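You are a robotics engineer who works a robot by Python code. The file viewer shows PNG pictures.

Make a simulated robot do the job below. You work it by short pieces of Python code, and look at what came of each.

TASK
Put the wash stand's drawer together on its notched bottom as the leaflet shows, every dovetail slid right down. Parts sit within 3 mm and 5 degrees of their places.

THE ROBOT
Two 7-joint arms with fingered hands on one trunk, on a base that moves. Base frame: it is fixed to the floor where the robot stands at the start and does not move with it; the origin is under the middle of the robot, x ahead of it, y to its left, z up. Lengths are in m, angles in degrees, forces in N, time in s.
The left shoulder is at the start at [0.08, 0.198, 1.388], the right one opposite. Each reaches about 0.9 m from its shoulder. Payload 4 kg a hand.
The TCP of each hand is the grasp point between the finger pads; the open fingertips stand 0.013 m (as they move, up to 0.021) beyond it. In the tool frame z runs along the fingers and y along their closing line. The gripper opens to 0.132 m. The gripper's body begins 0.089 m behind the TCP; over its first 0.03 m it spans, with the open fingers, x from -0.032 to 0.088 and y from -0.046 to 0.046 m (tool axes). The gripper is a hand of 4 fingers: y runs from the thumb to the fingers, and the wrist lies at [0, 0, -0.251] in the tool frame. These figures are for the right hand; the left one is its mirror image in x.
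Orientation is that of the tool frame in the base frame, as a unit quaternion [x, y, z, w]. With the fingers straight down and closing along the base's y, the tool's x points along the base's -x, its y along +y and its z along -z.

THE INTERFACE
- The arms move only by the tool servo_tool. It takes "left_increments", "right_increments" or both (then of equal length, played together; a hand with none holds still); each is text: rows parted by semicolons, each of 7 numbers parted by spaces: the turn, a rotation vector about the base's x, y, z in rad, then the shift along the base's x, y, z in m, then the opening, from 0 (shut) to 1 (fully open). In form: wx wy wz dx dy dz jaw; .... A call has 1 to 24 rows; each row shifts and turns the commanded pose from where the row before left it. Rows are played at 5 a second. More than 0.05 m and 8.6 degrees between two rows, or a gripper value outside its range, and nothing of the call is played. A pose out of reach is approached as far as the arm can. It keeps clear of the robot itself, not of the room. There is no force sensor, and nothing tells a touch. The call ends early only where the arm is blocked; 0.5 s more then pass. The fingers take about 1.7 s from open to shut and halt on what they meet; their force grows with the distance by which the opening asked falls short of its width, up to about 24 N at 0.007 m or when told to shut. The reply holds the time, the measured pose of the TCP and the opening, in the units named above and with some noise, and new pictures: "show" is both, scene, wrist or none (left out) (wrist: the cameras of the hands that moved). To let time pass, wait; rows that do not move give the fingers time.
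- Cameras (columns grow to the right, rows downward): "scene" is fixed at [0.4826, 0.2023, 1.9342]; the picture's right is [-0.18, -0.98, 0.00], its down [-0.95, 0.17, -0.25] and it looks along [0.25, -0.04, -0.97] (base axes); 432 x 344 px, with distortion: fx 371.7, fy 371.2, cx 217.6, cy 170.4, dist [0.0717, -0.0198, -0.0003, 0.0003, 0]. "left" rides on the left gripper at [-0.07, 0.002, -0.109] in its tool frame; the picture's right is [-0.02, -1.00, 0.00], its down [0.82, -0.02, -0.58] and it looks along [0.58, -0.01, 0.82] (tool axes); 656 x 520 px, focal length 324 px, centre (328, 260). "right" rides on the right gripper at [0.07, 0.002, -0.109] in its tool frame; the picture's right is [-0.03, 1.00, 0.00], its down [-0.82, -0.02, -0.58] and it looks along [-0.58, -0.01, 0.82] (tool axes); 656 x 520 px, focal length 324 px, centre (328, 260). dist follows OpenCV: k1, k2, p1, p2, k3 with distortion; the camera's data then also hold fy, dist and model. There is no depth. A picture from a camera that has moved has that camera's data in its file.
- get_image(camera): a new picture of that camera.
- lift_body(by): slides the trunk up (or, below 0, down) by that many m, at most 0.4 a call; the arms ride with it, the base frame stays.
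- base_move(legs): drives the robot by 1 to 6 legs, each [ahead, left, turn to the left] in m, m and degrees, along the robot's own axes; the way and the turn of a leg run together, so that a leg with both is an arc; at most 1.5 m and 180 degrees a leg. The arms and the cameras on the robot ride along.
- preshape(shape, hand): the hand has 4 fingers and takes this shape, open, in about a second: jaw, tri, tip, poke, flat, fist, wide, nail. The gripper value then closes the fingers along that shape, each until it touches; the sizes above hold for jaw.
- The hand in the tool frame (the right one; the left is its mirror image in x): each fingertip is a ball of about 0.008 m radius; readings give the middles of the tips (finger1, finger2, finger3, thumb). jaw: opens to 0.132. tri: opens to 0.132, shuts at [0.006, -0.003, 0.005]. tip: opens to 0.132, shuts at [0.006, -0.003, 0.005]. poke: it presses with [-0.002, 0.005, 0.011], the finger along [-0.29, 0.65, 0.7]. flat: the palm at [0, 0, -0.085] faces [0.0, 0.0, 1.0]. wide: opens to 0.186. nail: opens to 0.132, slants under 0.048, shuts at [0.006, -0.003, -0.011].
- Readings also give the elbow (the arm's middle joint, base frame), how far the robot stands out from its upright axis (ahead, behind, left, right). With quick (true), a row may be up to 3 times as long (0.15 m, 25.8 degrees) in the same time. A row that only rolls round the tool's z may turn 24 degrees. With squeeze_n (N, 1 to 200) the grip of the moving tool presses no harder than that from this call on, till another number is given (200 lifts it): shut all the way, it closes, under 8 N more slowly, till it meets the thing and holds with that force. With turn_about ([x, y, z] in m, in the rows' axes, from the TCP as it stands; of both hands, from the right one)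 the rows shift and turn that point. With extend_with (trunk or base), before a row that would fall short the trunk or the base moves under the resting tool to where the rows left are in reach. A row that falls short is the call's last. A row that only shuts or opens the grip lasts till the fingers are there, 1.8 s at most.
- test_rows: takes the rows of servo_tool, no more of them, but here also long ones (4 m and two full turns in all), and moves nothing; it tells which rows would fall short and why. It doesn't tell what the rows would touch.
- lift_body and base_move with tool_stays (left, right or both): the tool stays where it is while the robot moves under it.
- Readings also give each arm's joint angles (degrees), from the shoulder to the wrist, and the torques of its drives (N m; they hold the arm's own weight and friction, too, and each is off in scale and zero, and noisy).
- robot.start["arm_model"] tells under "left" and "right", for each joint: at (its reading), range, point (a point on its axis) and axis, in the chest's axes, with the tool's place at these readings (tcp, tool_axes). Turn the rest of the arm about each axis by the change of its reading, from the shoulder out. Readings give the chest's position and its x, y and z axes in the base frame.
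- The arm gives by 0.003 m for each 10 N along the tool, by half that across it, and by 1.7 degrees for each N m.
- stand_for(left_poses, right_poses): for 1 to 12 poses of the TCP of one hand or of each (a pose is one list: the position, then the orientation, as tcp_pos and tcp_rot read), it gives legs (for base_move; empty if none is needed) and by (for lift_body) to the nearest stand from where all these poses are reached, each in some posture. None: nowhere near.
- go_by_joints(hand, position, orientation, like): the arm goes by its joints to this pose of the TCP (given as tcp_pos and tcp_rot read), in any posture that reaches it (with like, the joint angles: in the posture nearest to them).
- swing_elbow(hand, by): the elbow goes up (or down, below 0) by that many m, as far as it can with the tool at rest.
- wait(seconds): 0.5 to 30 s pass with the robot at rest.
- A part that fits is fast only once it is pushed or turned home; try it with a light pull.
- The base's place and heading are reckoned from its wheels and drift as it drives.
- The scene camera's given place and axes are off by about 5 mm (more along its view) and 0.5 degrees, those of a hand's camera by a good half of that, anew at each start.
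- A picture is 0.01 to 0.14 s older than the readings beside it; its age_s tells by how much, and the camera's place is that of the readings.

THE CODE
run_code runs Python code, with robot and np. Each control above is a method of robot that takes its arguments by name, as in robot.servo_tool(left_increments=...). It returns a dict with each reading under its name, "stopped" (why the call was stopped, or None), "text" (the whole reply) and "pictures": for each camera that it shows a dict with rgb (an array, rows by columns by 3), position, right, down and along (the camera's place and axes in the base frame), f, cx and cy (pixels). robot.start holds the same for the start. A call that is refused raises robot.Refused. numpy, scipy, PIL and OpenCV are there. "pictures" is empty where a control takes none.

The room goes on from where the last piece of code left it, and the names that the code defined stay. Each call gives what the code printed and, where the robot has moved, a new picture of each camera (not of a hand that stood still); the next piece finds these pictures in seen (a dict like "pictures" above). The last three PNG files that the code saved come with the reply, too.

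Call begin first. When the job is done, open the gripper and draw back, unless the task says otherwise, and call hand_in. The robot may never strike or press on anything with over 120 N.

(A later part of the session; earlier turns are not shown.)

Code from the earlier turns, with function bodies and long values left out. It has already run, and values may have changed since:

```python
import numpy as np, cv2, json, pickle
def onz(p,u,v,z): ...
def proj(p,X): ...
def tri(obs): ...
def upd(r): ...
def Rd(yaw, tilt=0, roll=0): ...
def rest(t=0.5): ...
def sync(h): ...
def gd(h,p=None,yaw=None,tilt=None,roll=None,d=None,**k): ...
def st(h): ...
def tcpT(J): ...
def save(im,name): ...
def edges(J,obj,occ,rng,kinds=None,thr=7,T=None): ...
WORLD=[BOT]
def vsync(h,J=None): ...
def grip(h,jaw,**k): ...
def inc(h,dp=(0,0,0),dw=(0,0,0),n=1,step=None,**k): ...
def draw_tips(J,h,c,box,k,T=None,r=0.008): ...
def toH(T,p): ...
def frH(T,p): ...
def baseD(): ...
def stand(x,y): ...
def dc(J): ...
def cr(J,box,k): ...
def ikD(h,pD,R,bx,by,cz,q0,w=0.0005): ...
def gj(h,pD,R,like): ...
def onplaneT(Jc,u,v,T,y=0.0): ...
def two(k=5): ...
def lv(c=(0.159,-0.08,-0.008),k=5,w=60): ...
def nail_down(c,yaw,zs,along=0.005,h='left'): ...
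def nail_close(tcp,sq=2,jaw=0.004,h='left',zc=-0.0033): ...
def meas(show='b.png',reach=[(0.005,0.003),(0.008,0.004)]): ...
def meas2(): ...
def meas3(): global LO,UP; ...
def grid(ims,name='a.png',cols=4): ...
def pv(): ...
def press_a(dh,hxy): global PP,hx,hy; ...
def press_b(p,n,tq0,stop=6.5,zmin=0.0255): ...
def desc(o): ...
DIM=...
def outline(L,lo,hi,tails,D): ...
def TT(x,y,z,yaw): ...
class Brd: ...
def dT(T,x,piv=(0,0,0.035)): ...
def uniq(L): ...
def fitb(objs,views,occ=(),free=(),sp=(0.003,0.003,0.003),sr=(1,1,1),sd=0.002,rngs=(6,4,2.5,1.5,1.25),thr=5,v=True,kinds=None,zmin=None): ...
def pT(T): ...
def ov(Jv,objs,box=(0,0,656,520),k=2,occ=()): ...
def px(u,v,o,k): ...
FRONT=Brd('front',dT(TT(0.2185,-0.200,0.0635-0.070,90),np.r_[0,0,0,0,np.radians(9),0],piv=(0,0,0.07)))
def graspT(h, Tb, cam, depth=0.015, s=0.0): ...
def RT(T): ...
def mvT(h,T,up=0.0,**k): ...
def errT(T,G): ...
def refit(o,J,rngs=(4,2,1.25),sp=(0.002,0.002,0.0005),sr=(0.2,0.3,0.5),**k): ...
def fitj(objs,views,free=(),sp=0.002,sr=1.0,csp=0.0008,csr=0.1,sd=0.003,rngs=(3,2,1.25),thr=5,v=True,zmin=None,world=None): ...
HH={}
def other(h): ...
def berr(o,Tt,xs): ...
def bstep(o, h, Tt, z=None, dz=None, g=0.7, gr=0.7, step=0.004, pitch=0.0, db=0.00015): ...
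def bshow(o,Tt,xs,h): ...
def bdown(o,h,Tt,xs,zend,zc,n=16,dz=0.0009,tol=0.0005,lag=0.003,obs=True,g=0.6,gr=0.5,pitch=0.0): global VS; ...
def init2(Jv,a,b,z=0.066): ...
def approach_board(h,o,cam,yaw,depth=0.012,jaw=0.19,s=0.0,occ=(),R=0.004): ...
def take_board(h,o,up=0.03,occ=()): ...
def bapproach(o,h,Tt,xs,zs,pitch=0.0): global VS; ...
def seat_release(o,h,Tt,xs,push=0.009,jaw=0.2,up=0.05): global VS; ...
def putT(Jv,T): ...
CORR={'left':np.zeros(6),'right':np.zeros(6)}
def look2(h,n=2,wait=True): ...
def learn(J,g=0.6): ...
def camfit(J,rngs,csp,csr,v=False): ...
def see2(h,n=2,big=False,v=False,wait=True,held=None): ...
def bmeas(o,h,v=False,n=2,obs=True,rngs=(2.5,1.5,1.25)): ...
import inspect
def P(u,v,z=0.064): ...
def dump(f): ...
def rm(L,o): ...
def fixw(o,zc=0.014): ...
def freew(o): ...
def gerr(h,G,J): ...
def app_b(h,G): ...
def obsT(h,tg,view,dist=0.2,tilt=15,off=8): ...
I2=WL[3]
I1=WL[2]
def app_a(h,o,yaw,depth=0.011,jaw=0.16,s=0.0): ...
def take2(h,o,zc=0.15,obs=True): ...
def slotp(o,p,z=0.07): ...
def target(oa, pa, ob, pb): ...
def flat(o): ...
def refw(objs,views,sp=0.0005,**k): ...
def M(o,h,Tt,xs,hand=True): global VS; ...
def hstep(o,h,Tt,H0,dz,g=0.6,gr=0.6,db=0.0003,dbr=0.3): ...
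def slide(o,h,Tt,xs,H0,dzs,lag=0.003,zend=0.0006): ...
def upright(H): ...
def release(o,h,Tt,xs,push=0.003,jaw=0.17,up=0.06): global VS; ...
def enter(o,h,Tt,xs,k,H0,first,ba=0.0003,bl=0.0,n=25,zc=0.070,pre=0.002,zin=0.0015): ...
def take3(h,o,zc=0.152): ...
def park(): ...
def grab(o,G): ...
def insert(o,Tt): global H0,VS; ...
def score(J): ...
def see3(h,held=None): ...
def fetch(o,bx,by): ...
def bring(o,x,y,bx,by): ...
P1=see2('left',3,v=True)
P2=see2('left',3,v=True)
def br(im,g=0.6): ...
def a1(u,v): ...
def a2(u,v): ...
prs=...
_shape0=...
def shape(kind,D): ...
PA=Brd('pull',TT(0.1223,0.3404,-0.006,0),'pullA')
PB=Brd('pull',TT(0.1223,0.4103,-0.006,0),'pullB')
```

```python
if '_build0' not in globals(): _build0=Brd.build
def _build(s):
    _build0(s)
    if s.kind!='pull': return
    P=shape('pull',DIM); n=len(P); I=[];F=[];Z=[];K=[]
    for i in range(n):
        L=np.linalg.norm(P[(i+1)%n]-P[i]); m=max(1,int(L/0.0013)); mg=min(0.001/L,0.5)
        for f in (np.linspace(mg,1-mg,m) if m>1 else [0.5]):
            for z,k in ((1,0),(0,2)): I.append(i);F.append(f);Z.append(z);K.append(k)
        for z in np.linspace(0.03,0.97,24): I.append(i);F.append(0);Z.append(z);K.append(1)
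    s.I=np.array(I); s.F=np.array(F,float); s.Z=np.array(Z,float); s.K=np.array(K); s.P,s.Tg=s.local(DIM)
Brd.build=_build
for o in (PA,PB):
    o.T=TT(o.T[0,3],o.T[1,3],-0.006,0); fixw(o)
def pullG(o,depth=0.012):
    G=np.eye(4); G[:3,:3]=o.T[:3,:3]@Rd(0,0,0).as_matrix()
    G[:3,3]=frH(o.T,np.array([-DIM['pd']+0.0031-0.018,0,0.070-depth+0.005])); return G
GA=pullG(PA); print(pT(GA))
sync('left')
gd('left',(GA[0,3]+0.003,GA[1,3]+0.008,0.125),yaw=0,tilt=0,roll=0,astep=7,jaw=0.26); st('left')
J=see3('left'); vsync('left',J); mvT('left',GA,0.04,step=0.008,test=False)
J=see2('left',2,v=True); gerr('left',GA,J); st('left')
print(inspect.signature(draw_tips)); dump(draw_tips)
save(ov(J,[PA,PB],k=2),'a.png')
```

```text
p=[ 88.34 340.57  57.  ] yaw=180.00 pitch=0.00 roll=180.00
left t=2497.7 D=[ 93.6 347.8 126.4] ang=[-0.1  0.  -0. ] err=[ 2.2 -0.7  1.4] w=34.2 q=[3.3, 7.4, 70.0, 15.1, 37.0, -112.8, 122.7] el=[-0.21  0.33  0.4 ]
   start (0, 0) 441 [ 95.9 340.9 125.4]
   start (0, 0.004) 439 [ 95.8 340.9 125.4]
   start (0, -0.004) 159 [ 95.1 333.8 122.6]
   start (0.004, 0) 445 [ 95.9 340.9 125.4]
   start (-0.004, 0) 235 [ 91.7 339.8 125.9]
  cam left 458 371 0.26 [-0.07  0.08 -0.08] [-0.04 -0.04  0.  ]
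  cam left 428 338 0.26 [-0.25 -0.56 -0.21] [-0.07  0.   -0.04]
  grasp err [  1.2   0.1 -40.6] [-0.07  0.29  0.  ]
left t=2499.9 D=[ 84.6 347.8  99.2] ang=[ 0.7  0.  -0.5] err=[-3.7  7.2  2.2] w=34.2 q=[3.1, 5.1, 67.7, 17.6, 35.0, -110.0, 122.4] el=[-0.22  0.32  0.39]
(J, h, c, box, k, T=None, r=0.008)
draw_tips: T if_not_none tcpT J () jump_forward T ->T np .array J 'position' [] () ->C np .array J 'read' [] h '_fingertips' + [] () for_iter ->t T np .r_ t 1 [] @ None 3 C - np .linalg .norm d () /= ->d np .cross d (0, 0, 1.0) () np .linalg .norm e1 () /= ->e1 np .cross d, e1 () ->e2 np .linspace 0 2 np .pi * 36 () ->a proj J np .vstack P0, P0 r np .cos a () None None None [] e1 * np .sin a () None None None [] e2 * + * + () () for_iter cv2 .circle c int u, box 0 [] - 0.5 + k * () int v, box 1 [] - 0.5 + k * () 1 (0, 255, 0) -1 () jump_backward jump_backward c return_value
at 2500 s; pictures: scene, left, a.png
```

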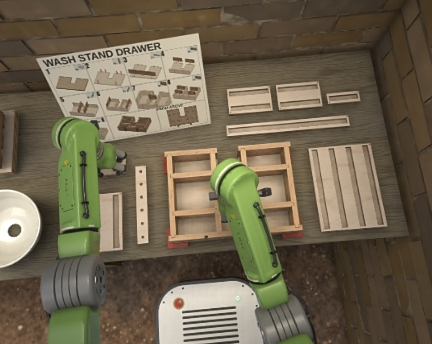

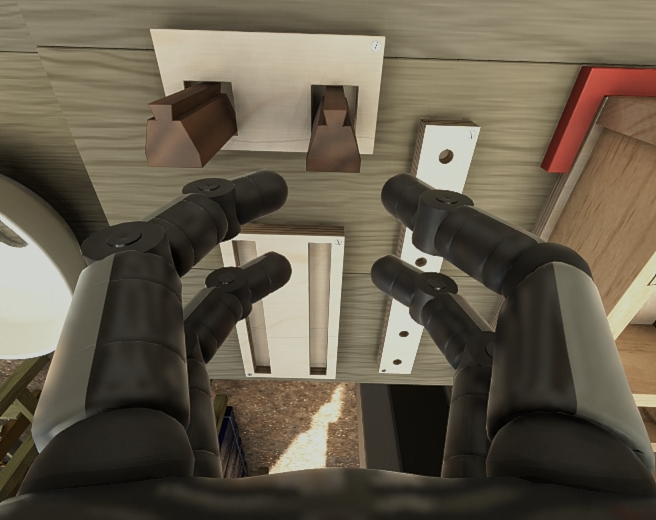

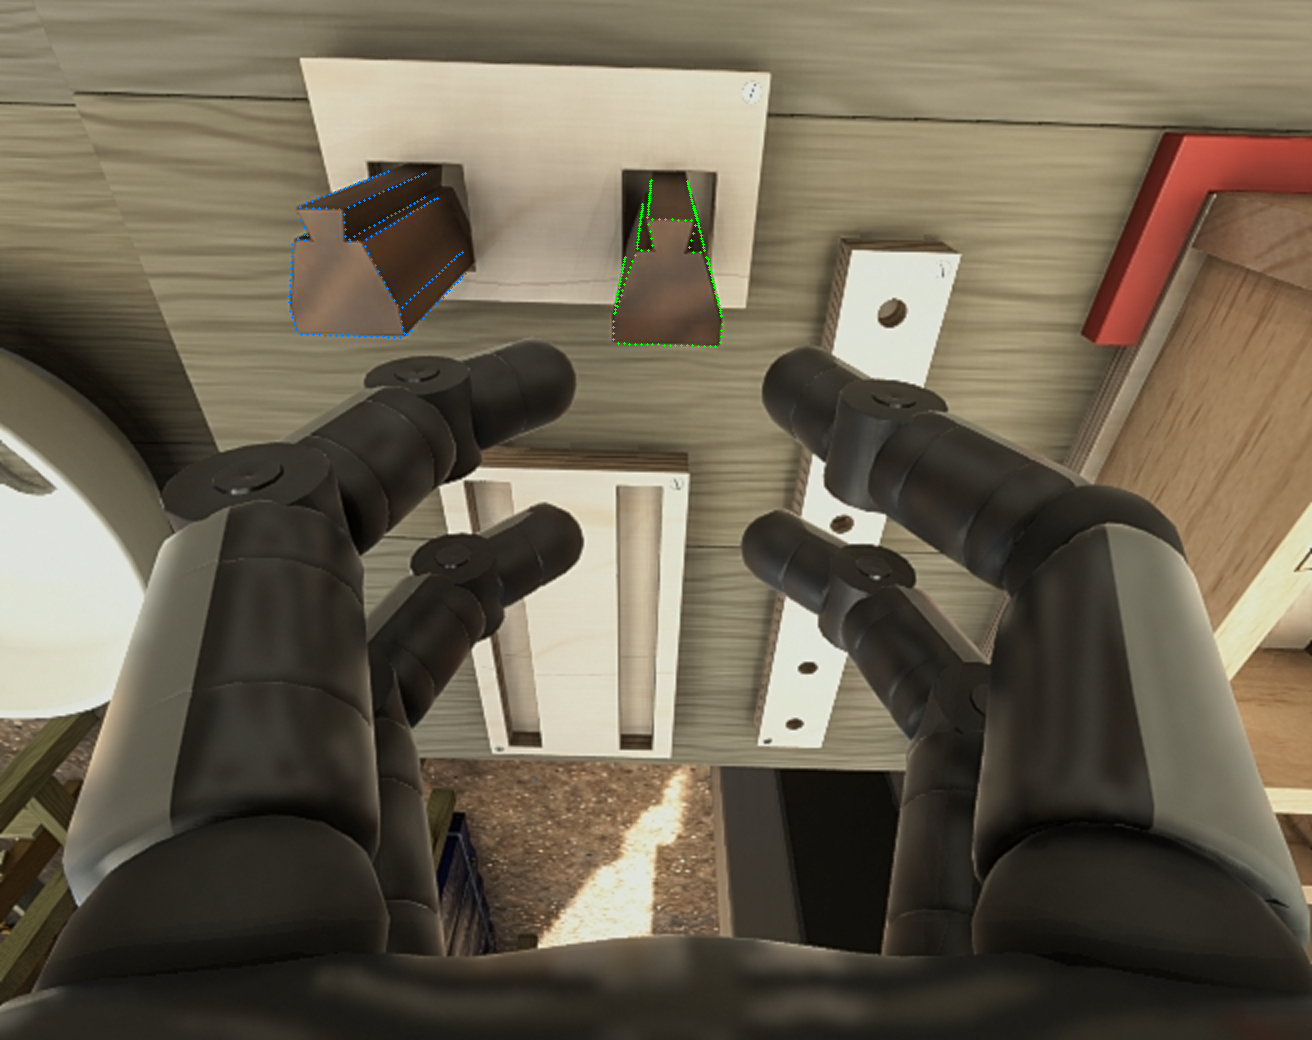

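```python
upd(robot.swing_elbow(hand='left',by=-0.04)); sync('left'); st('left')
J=see2('left',2,v=True)
def pgrab_a(o,G):
    W=WORLD[:]; WORLD[:]=[w for w in WORLD if getattr(w,'kind','')=='pull' and w.T[1,3]>0.3]
    try:
        J=see2('left',2,v=True); gerr('left',G,J)
        J=app_b('left',G)
        for i in range(3):
            e,w=errT(tcpT(J),G)
            if np.abs(e[:2]).max()<0.0006: break
            inc('left',e*0.7); J=see2('left',2); gerr('left',G,J)
    finally: WORLD[:]=W
    box=(230,90,440,260); c=ov(J,[o],box=box,k=8); save(draw_tips(J,'left',c,box,8),'a.png')
    print(np.round([toH(o.T,frH(tcpT(J),np.array(t)))*1000 for t in J['read']['left_fingertips']],1))
    return J
J=pgrab_a(PA,GA)
```

```text
left t=2501.0 D=[ 84.8 347.5  96.5] ang=[ 0.8 -0.1 -0.5] err=[0. 0. 0.] w=34.2 q=[3.1, 5.5, 61.0, 30.8, 40.4, -120.0, 127.7] el=[-0.23  0.32  0.35]
  cam left 417 327 0.25 [-0.12  0.26  1.02] [-0.04  0.01 -0.05]
  cam left 289 233 0.23 [0.09 0.06 0.41] [ 0.05  0.13 -0.03]
  grasp err [  0.8  -0.1 -39.9] [-0.12  0.17  0.  ]
  cam left 280 225 0.22 [-0.12 -0.34 -0.31] [ 0.05  0.14 -0.03]
  grasp err [  0.3   0.1 -24.3] [-0.21 -0.55  0.01]
  cam left 266 213 0.25 [ 0.7  -0.36 -0.84] [0.04 0.15 0.04]
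  grasp err [  0.   -0.3 -11.8] [-0.08  0.19  0.02]
  cam left 253 200 0.26 [-0.7  -0.12  0.57] [0.05 0.13 0.04]
  grasp err [-0.2 -0.4 -0.4] [-0.13  0.19 -0.  ]
left t=2506.2 D=[ 85.7 348.8  57.2] ang=[ 1.  -0.1 -0.3] err=[-2.6  8.2  0.2] w=34.2 q=[3.2, 7.0, 55.4, 29.0, 35.7, -111.0, 122.8] el=[-0.22  0.32  0.34]
[[-17.   25.4  59.1]
 [-51.8  25.4  58.8]
 [-52.5 -24.6  58. ]
 [-15.7 -24.5  59.1]]
at 2506 s; pictures: scene, left, a.png
```

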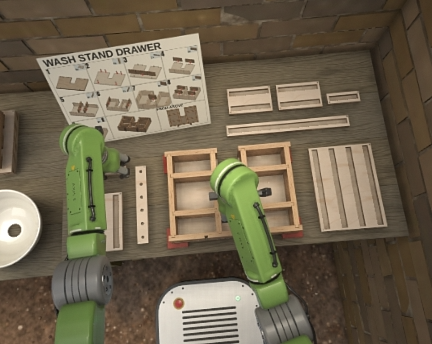

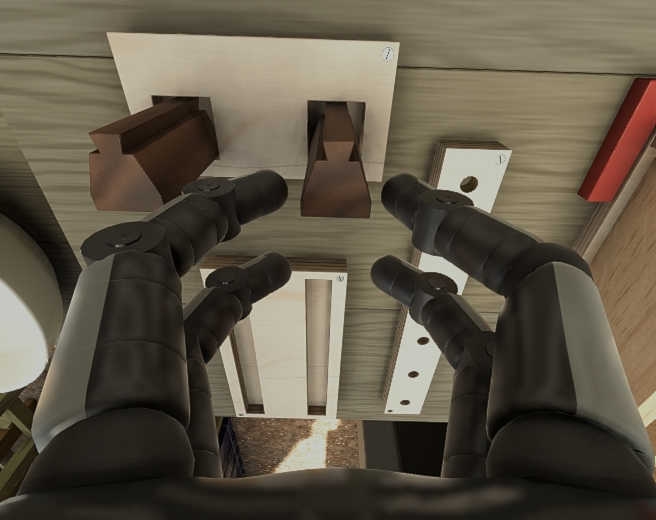

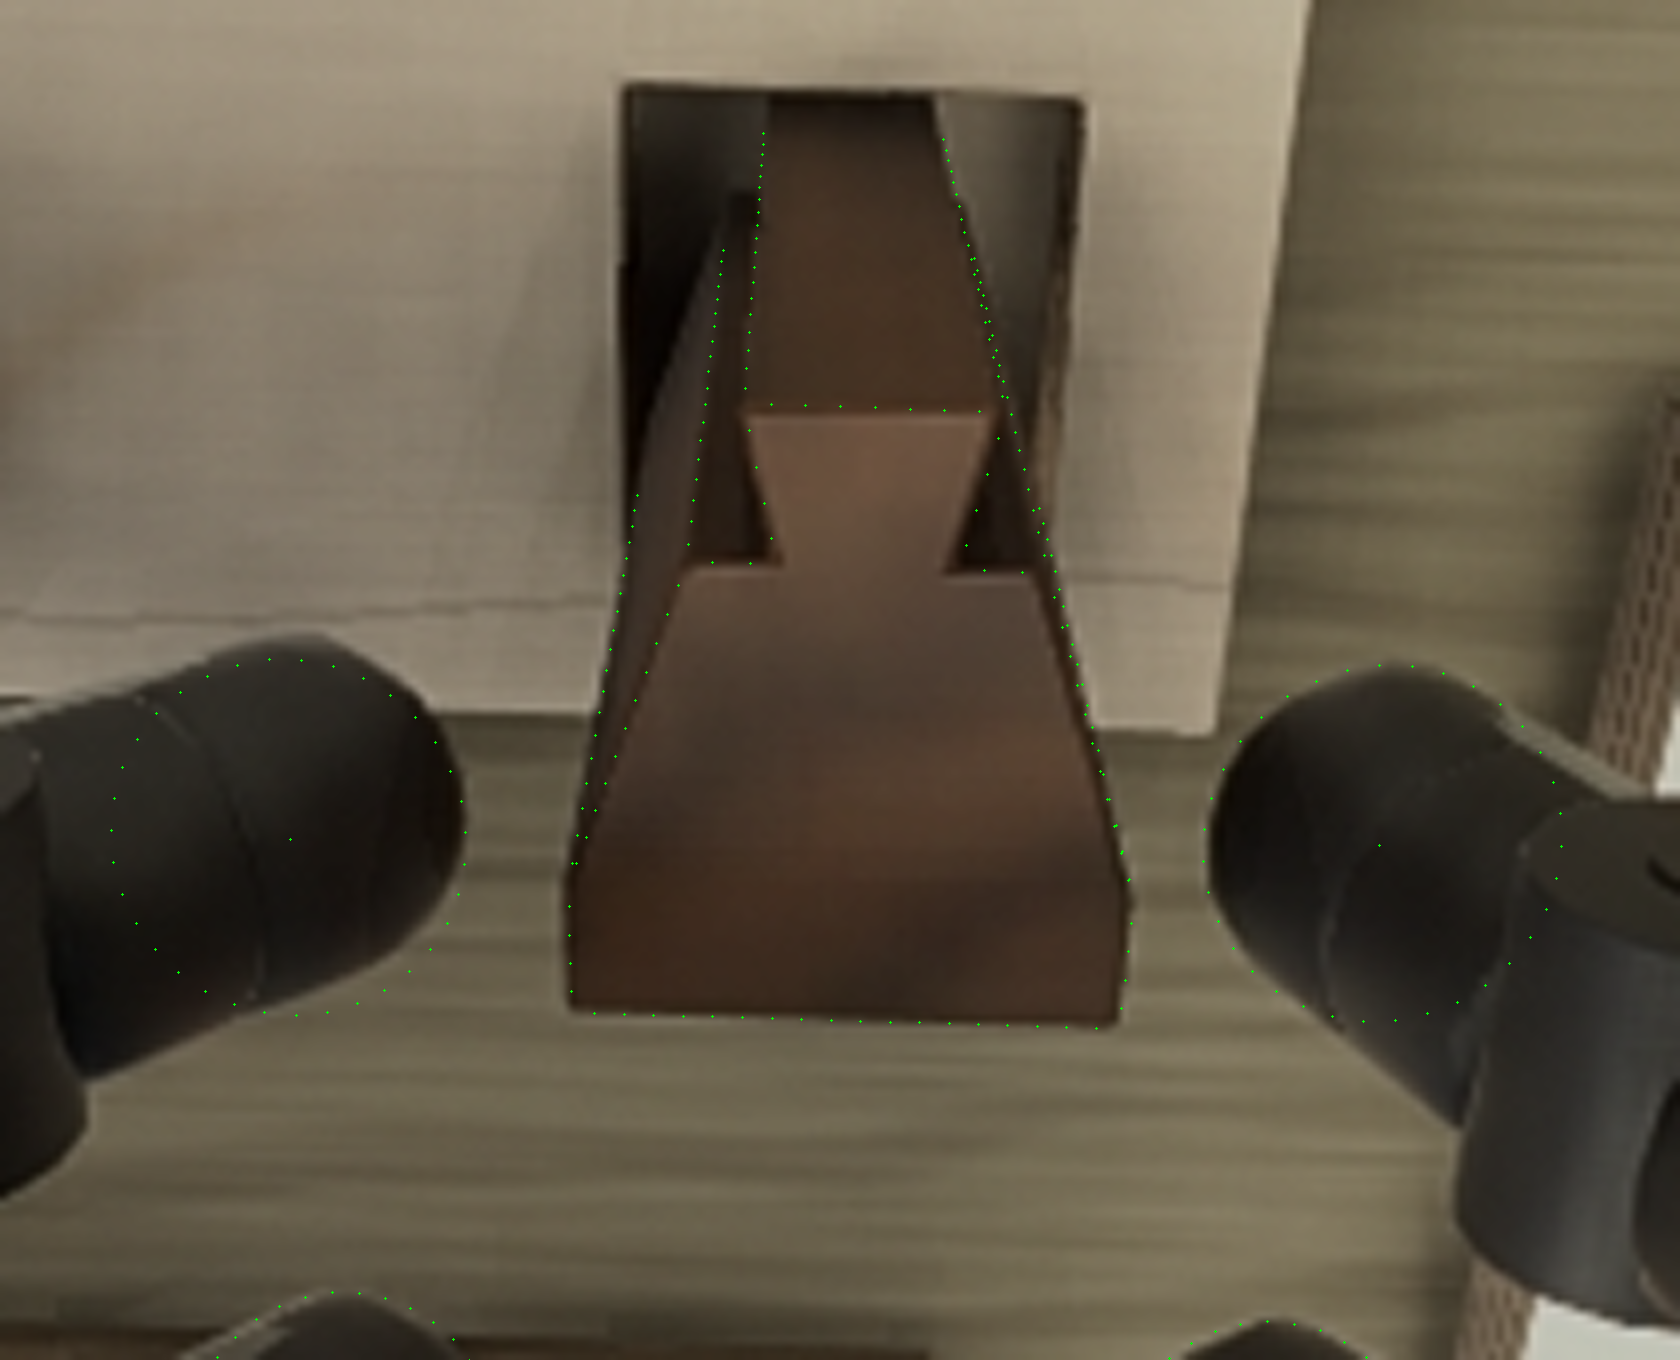

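```python
def pgrab_b(o):
    grip('left',0.0,squeeze_n=16); rest(0.8)
    J=see2('left',2); freew(o)
    fitj([o],[J],zmin=0.008,sp=0.001,sr=(0.5,0.5,1.5),rngs=(3,2,1.25))
    HH['left']=np.linalg.inv(tcpT(J))@o.T; st('left'); print(J['read']['left_fingertips'])
    inc('left',(0,0,0.022),step=0.004)
    J=see2('left',2,held=o); fitj([o],[J],sp=0.001,sr=(0.7,1.0,1.0),rngs=(3,2,1.25))
    HH['left']=np.linalg.inv(tcpT(J))@o.T; print(HH['left'].round(4))
    box=(230,70,440,290); c=ov(J,[o],box=box,k=7); save(c,'a.png'); return J
inc('left',(-0.0005,0,0))
J=pgrab_b(PA)
```

```text
fit n=305 inl=281 med=0.13 [(0, 0, 130), (0, -1, 175)] cam [[-0.1, 0.2, 0.1]]
   pullA p=[122.62 341.51  -5.45] yaw=-0.15 pitch=0.40 roll=0.83 sd [0.15 0.08 0.25] [0.11 0.22 0.19]
left t=2508.9 D=[ 85.7 348.8  57.1] ang=[ 1.  -0.1 -0.3] err=[-2.1  8.2  0.1] w=12.2 q=[3.2, 7.0, 55.4, 29.0, 35.7, -111.0, 122.8] el=[-0.22  0.32  0.34]
[[-0.0168, 0.017, 0.0053], [0.0184, 0.0034, 0.0049], [0.0179, -0.0064, 0.0042], [-0.0184, -0.0167, 0.0051]]
  fit n=385 inl=344 med=0.14 [(0, 0, 172), (0, -1, 213)] cam [[0.0, -0.1, 0.1]]
   pullA p=[121.36 341.32  16.3 ] yaw=0.15 pitch=0.86 roll=0.77 sd [0.09 0.09 0.26] [0.08 0.12 0.18]
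[[-0.9998  0.0028 -0.0172 -0.0334]
 [ 0.0029  1.     -0.0066  0.0005]
 [ 0.0172 -0.0066 -0.9998  0.0631]
 [ 0.      0.      0.      1.    ]]
at 2511 s; pictures: scene, left, a.png
```

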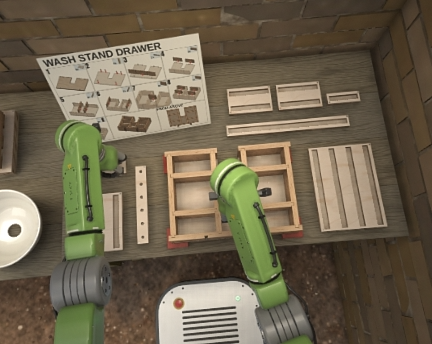

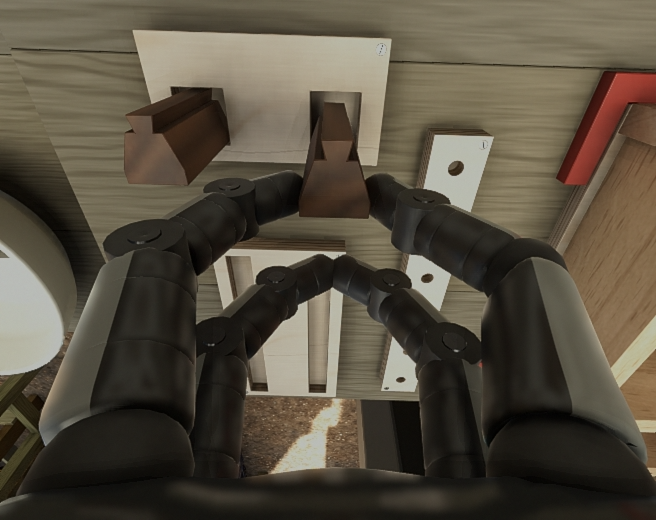

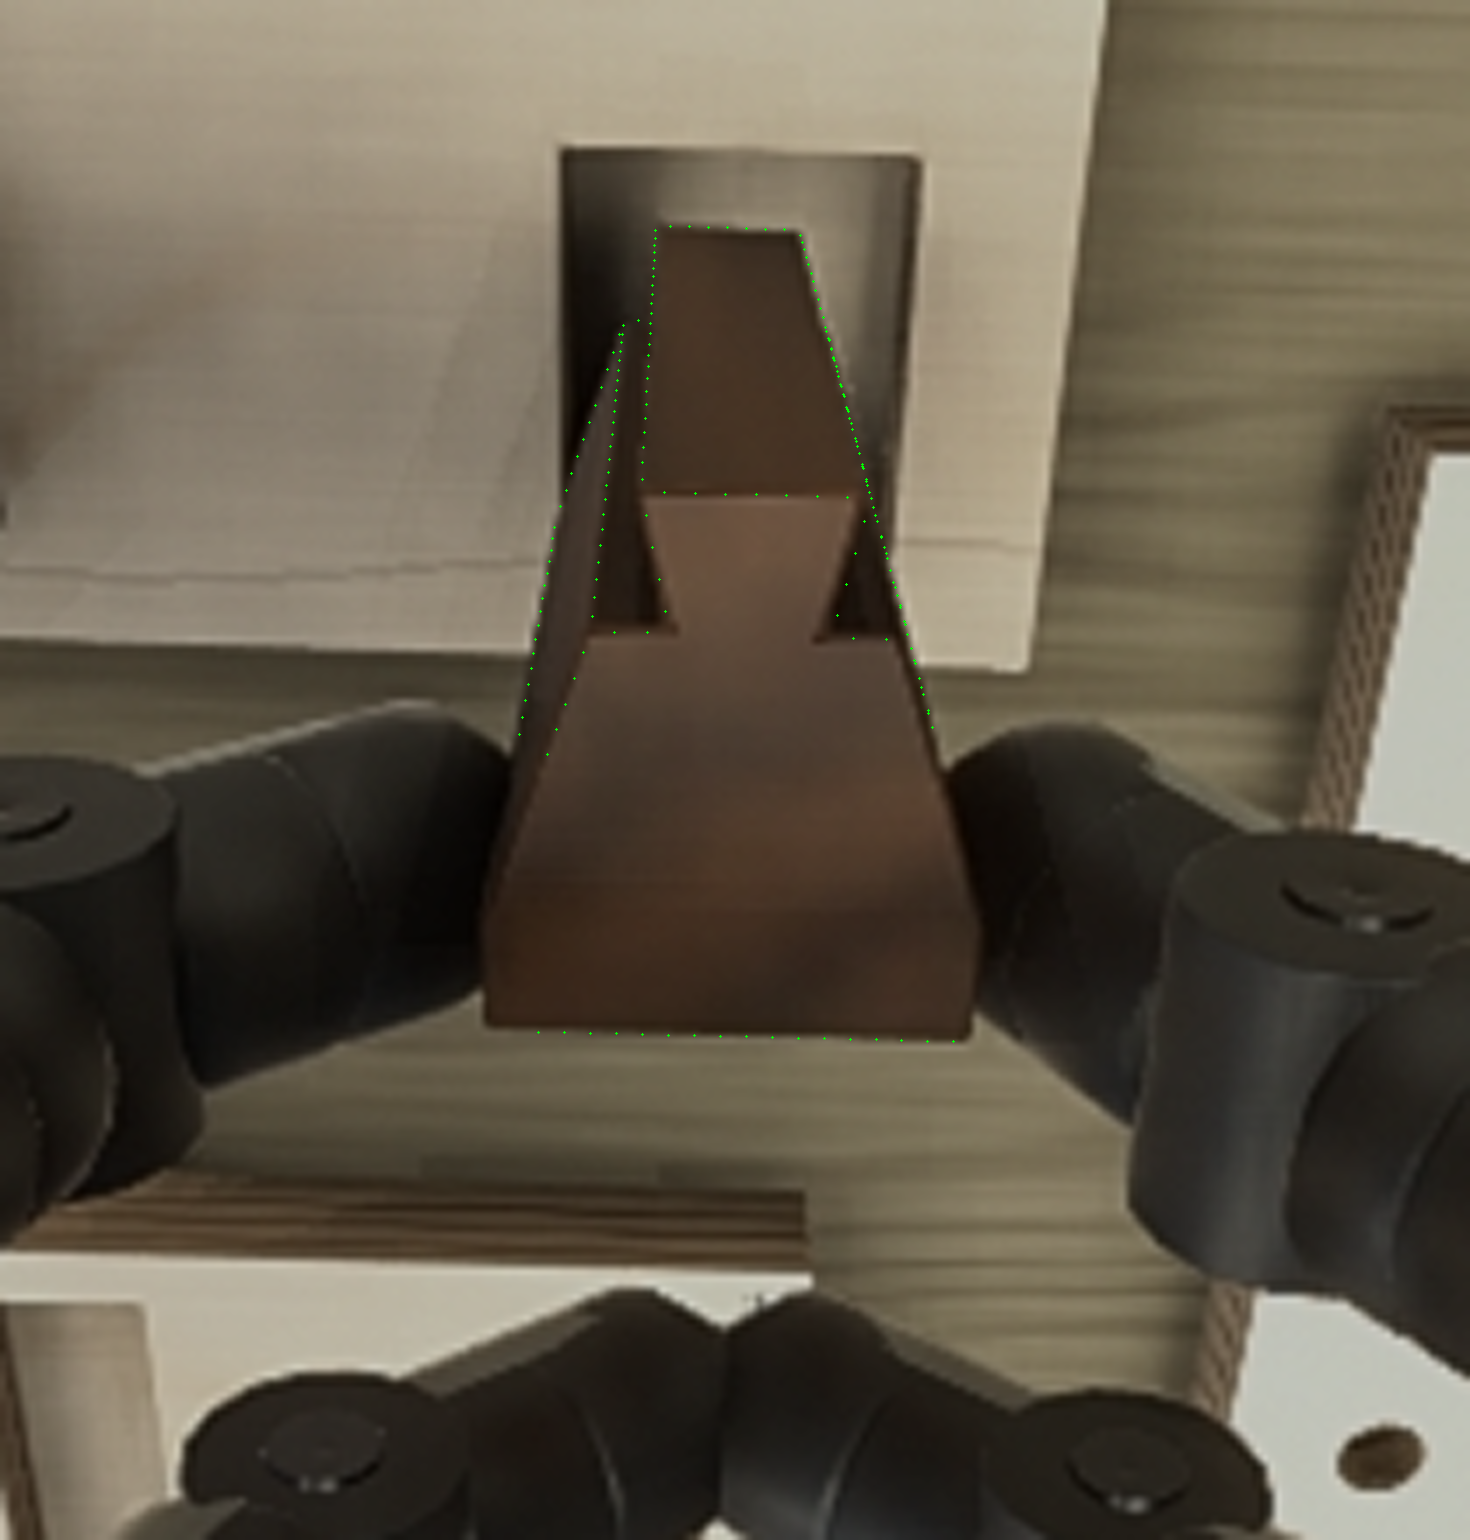

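```python
def pbring(o,y,bx,by):
    sync('left'); sync('right'); b=baseD()
    gd('left',(pD_x:=0.086,o.T[1,3]+0.008,0.152),yaw=0,tilt=0,roll=0,step=0.012)
    gd('right',(b[0]+0.44,b[1]-0.17,0.155),yaw=90,tilt=0,roll=0,step=0.02,jaw=1.0)
    gd('left',(b[0]+0.46,b[1]+0.19,0.152),step=0.015)
    stand(bx,by); sync('left'); sync('right'); st('left')
    gd('left',(-0.163,y+0.005,0.152),yaw=0,tilt=0,roll=0,step=0.012); st('left')
    p,yw,tl=obsT('right',(-0.132,y,0.075),72,dist=0.255,tilt=24,off=6); print(p)
    gd('right',p,yaw=yw,tilt=tl,step=0.02); st('right')
    JL=see3('left',o); CORR['right'][:]=CORR['left']; JR=see3('right')
    fitj([o],[JL,JR],rngs=(5,3,2,1.25),sp=0.002,sr=1.5)
    HH['left']=np.linalg.inv(tcpT(JL))@o.T
    save(ov(JL,[o,FRONT,I1,I2],k=2),'a.png'); save(ov(JR,[o,FRONT],k=2),'b.png')
    return JL,JR
JL,JR=pbring(PA,0.082,-0.59,-0.03)
```

```text
base at [-0.5928 -0.0287] [0.0934, 0.1599, -4.9] None
left t=2518.6 D=[-126.5  153.5  155.5] ang=[-0.2  0.1  0. ] err=[0. 0. 0.] w=12.2 q=[-3.1, -30.0, 90.7, 45.2, 50.0, -134.4, 142.0] el=[-0.43  0.16  0.35]
left t=2520.4 D=[-162.1   88.7  151.8] ang=[-0.2  0.1  0. ] err=[ 0.9  1.7 -0.2] w=12.2 q=[-14.2, -37.8, 91.8, 54.1, 52.7, -138.3, 155.8] el=[-0.46  0.16  0.34]
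[-0.1598 -0.0101  0.1563]
right t=2522.7 D=[-160.2   -7.8  156.9] ang=[ 72.2 -23.9   0.4] err=[-0.3  2.3  0.6] w=131.7 q=[-20.4, -21.0, 49.7, 91.7, 151.1, 130.8, -1.2] el=[-0.46 -0.21  0.26]
   start (0, 0) 121 [-156.7   80.8  151.7]
   start (0, 0.004) 218 [-157.1   84.3  150.3]
   start (0, -0.004) 136 [-157.1   75.2  151.1]
   start (0.004, 0) 122 [-154.4   79.8  149.2]
   start (-0.004, 0) 306 [-162.6   81.2  154.5]
  cam left 345 307 0.14 [-0.32  2.35 -1.65] [-0.15 -0.05  0.03]
   start (0, 0) 909 [-161.8  -13.   157.3]
   start (0, 0.004) 910 [-161.8  -13.   157.3]
   start (0, -0.004) 910 [-161.8  -13.   157.3]
   start (0.004, 0) 544 [-158.   -13.1  157.6]
   start (-0.004, 0) 910 [-161.8  -13.   157.3]
  cam right 927 817 0.24 [-0.01 -0.    0.02] [ 0.  0. -0.]
  fit n=1635 inl=1430 med=0.20 [(0, 0, 134), (0, -1, 429), (1, 0, 146), (1, -1, 926)] cam [[-0.4, 0.9, -2.0], [0.0, 0.0, -0.1]]
   pullA p=[-130.17   84.1    88.86] yaw=-1.16 pitch=1.38 roll=0.12 sd [0.05 0.08 0.13] [0.08 0.08 0.18]
at 2524 s; pictures: scene, right, left, a.png, b.png
```

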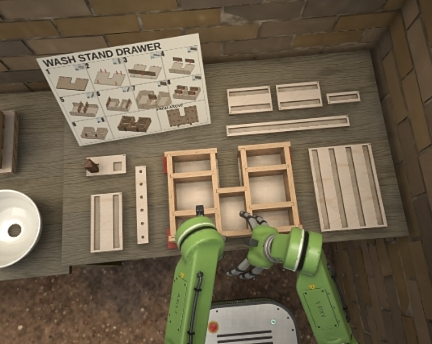

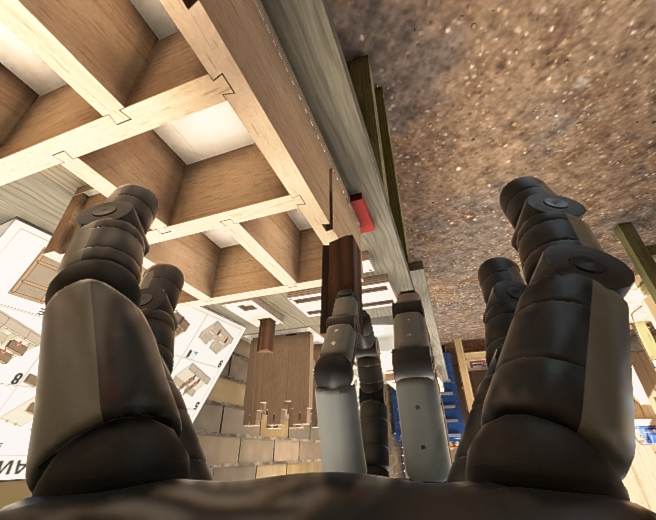

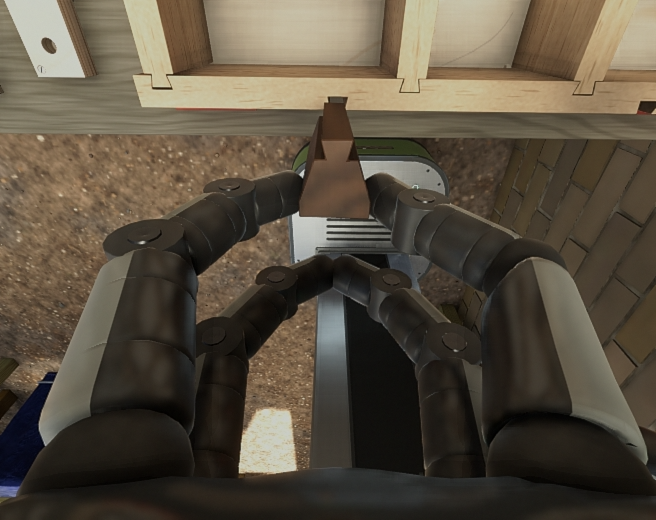

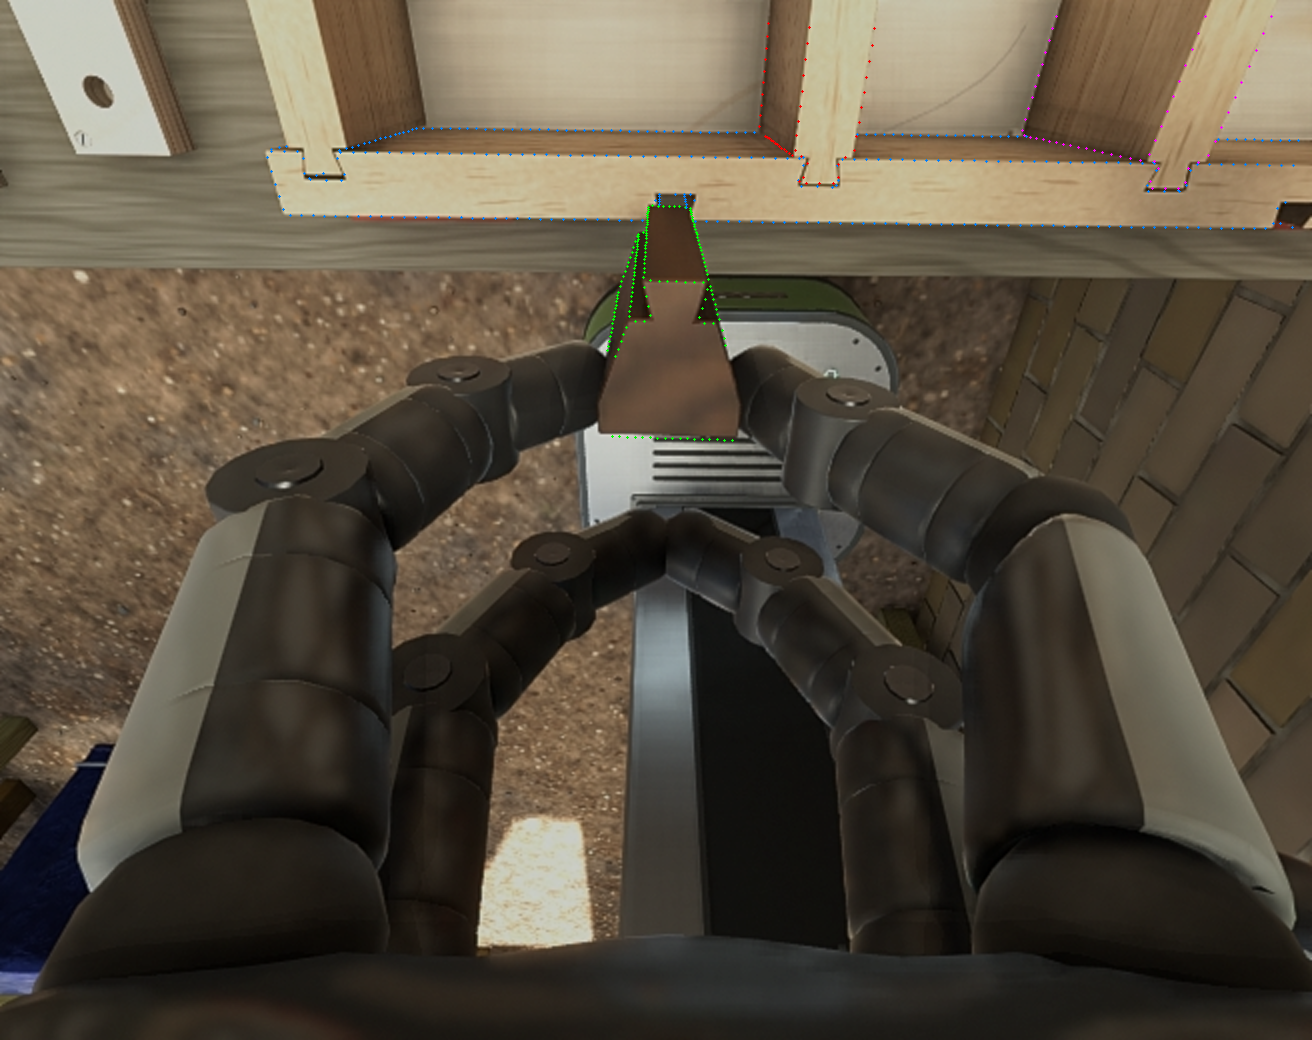

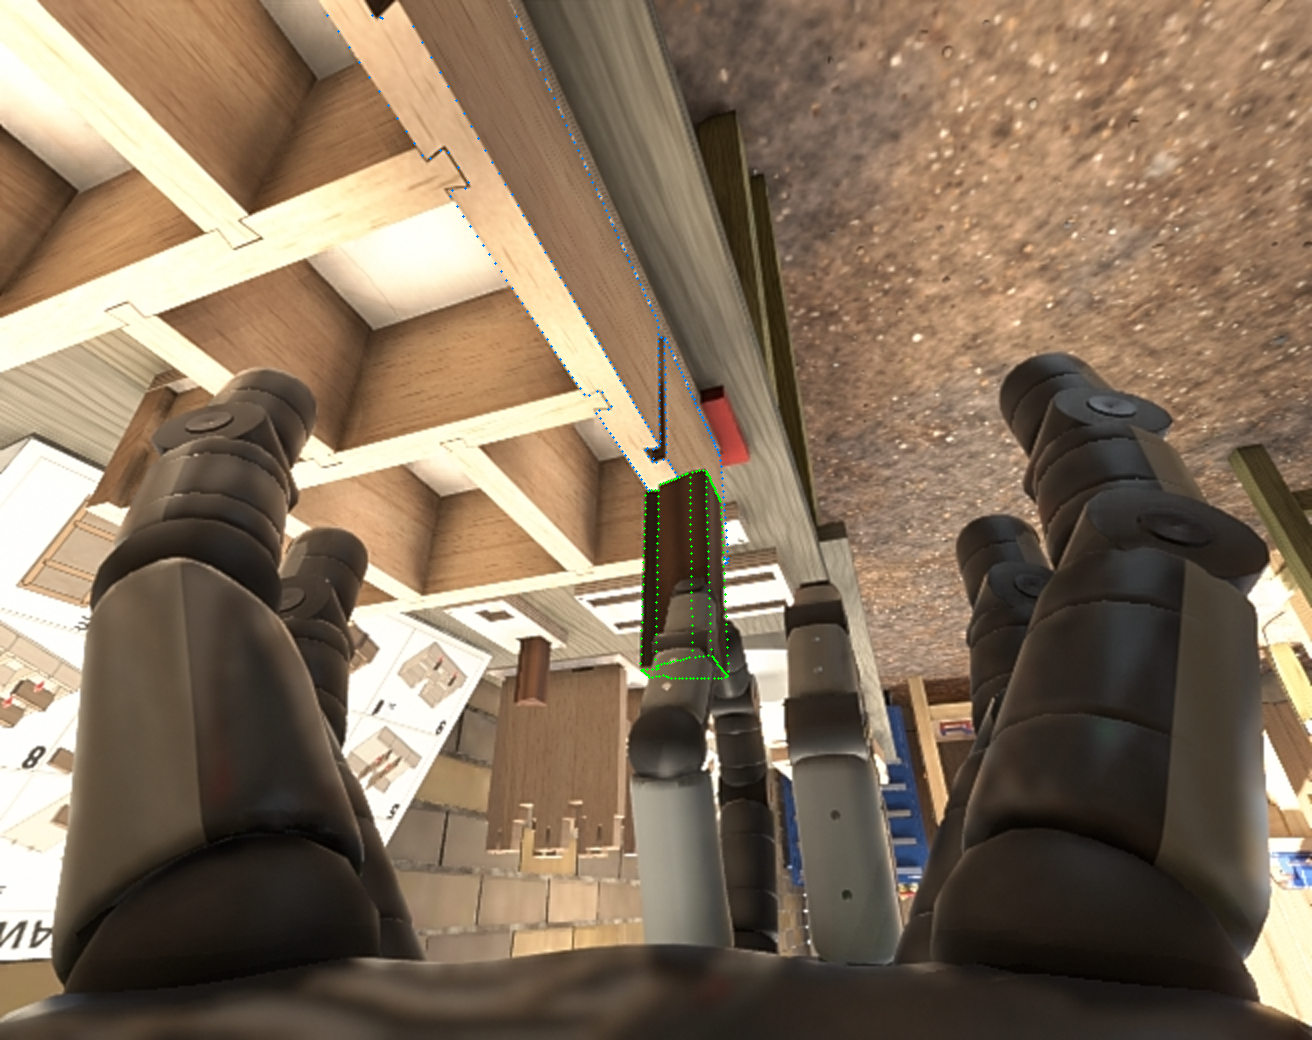

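```python
learn(JL,1.0); learn(JR,1.0)
VS=bmeas(PA,'left',v=True)
flat(FRONT); fitj([FRONT],VS,sp=(0.0005,0.0005,1e-5),sr=(1e-3,1e-3,0.2),rngs=(2,1.25),free=('sp',))
def ptarget(y):
    s=slotp(FRONT,(-0.1305,y)); yw=np.degrees(np.arctan2(FRONT.T[1,0],FRONT.T[0,0]))-90
    return TT(s[0]-0.0003,s[1],0,yw)
TPA=ptarget(0.082); print(pT(TPA))
XP=(-0.015,0.003)
VS=bmeas(PA,'left')
bapproach(PA,'left',TPA,XP,(0.083,0.078,0.075))
print(pT(PA.T)); print(HH['left'].round(4))
grid([ov(VS[0],[PA,FRONT],box=(290,80,390,230),k=8),ov(VS[1],[PA,FRONT],box=(290,180,390,330),k=8)],'a.png',2)
```

```text
fit n=1635 inl=1431 med=0.20 [(0, 0, 137), (0, -1, 428), (1, 0, 144), (1, -1, 926)] cam [[-0.0, 0.0, 0.0], [0.0, 0.0, -0.1]]
   pullA p=[-130.23   84.06   88.94] yaw=-1.14 pitch=1.35 roll=0.13 sd [0.05 0.08 0.12] [0.08 0.08 0.17]
  fit n=1368 inl=1209 med=0.19 [(0, 0, 286), (0, -1, 145), (1, 0, 215), (1, -1, 722)] cam [[0.2, 0.1, 0.0], [0.0, 0.0, 0.1]]
   front p=[-123.03    0.26   -0.  ] yaw=90.05 pitch=-0.00 roll=-0.00 sd [0.06 0.08 0.01] [0.   0.   0.03]
   {'sp': (82.5, 0.13)}
p=[-130.9    82.75    0.  ] yaw=0.05 pitch=0.00 roll=0.00
   [[0.79, 1.73, 89.26], [0.78, 1.31, 88.82]] roll 0.16 [ 7.3 11.   6.7]
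   [[1.0, 0.52, 83.07], [1.0, 0.57, 83.16]] roll 0.05 [ 7.1 11.1  6.9]
   [[0.44, 0.98, 77.71], [0.44, 1.06, 77.73]] roll 0.03 [ 6.9 10.9  6.8]
   [[0.09, 0.18, 74.42], [0.09, 0.12, 74.41]] roll 0.04 [ 7.4 10.8  6.9]
p=[-130.81   82.88   74.41] yaw=-0.14 pitch=0.05 roll=0.04
[[-0.9997 -0.0073 -0.0242 -0.0332]
 [-0.0072  1.     -0.0048  0.0004]
 [ 0.0243 -0.0047 -0.9997  0.0625]
 [ 0.      0.      0.      1.    ]]
at 2528 s; pictures: scene, left, a.png
```

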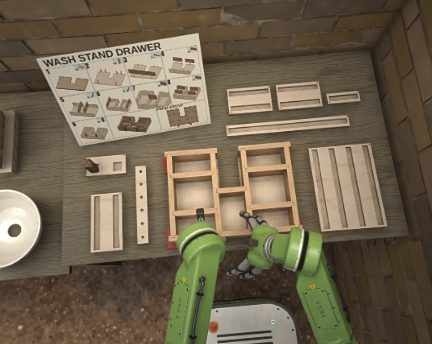

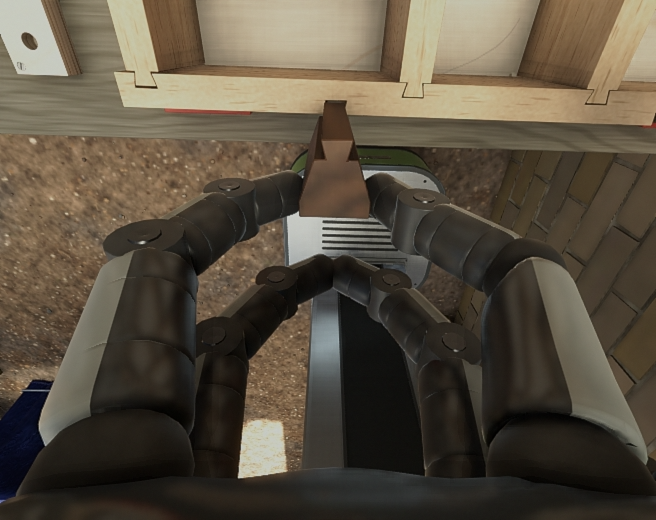

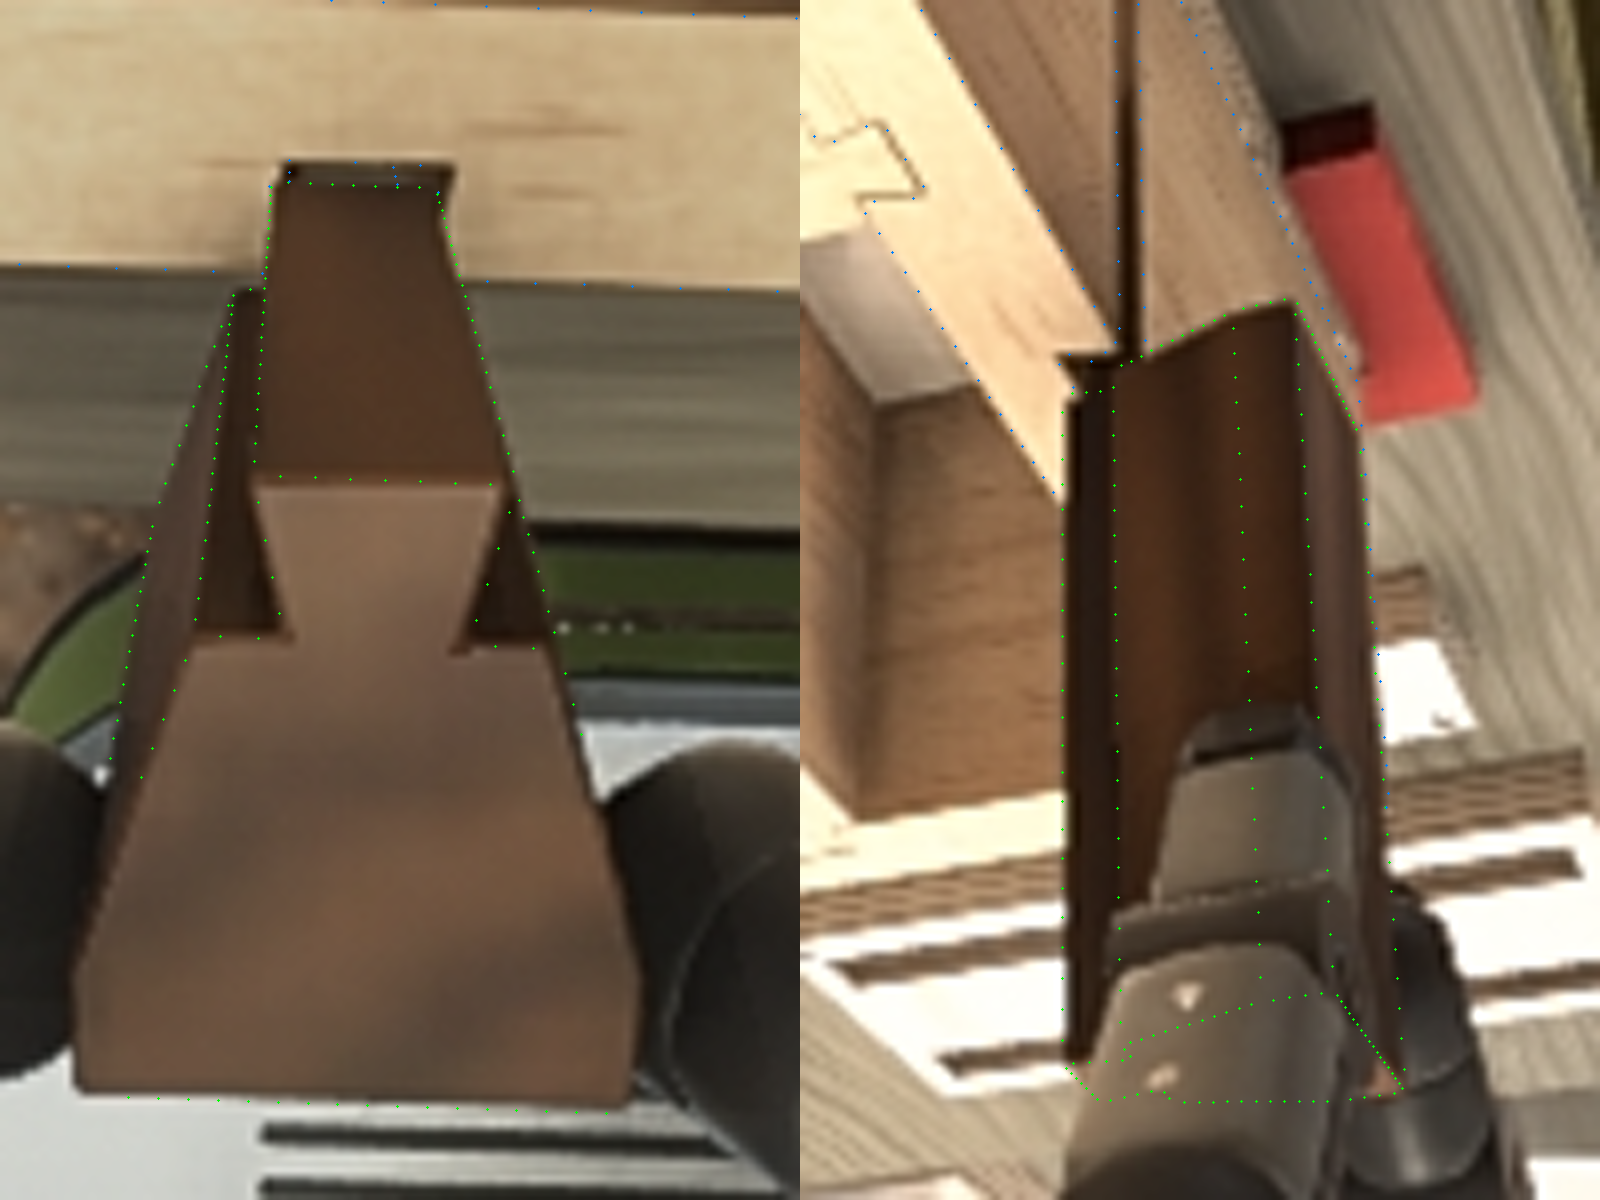

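```python
J=VS[0]
def slotc(y):
    s=slotp(FRONT,(-0.1305,y)); u=FRONT.T[:3,0]; v=-FRONT.T[:3,1]
    return np.array([s-u*0.004,s+u*0.004,s+v*0.0064+u*0.0055,s+v*0.0064-u*0.0055])
Sc=slotc(0.082); print(Sc*1000); print(proj(J,Sc))
Tc=np.array([frH(PA.T,np.array([0.006,s*0.0049,0])) for s in (1,-1)]); print(Tc*1000); print(proj(J,Tc))
box=(315,90,355,120); k=36
c=br(cr(J,box,k),0.8).copy()
import cv2
for (u,v),col in zip(list(proj(J,Sc))+list(proj(J,Tc)),[(0,128,255)]*4+[(0,255,0)]*2):
    cv2.circle(c,(int((u-box[0]+0.5)*k),int((v-box[1]+0.5)*k)),5,col,-1)
save(c,'a.png')
```

```text
[[-130.5966   78.7504   69.9987]
 [-130.6034   86.7504   69.9987]
 [-124.2047   88.2559   69.9987]
 [-124.1953   77.2559   69.9987]]
[[341.2844 114.2803]
 [325.222  113.7056]
 [322.524   99.3791]
 [345.1115 100.2055]]
[[-124.8026   87.7686   74.4058]
 [-124.8263   77.9686   74.3994]]
[[323.3977 102.1843]
 [343.951  103.0051]]
at 2528 s; pictures: a.png
```

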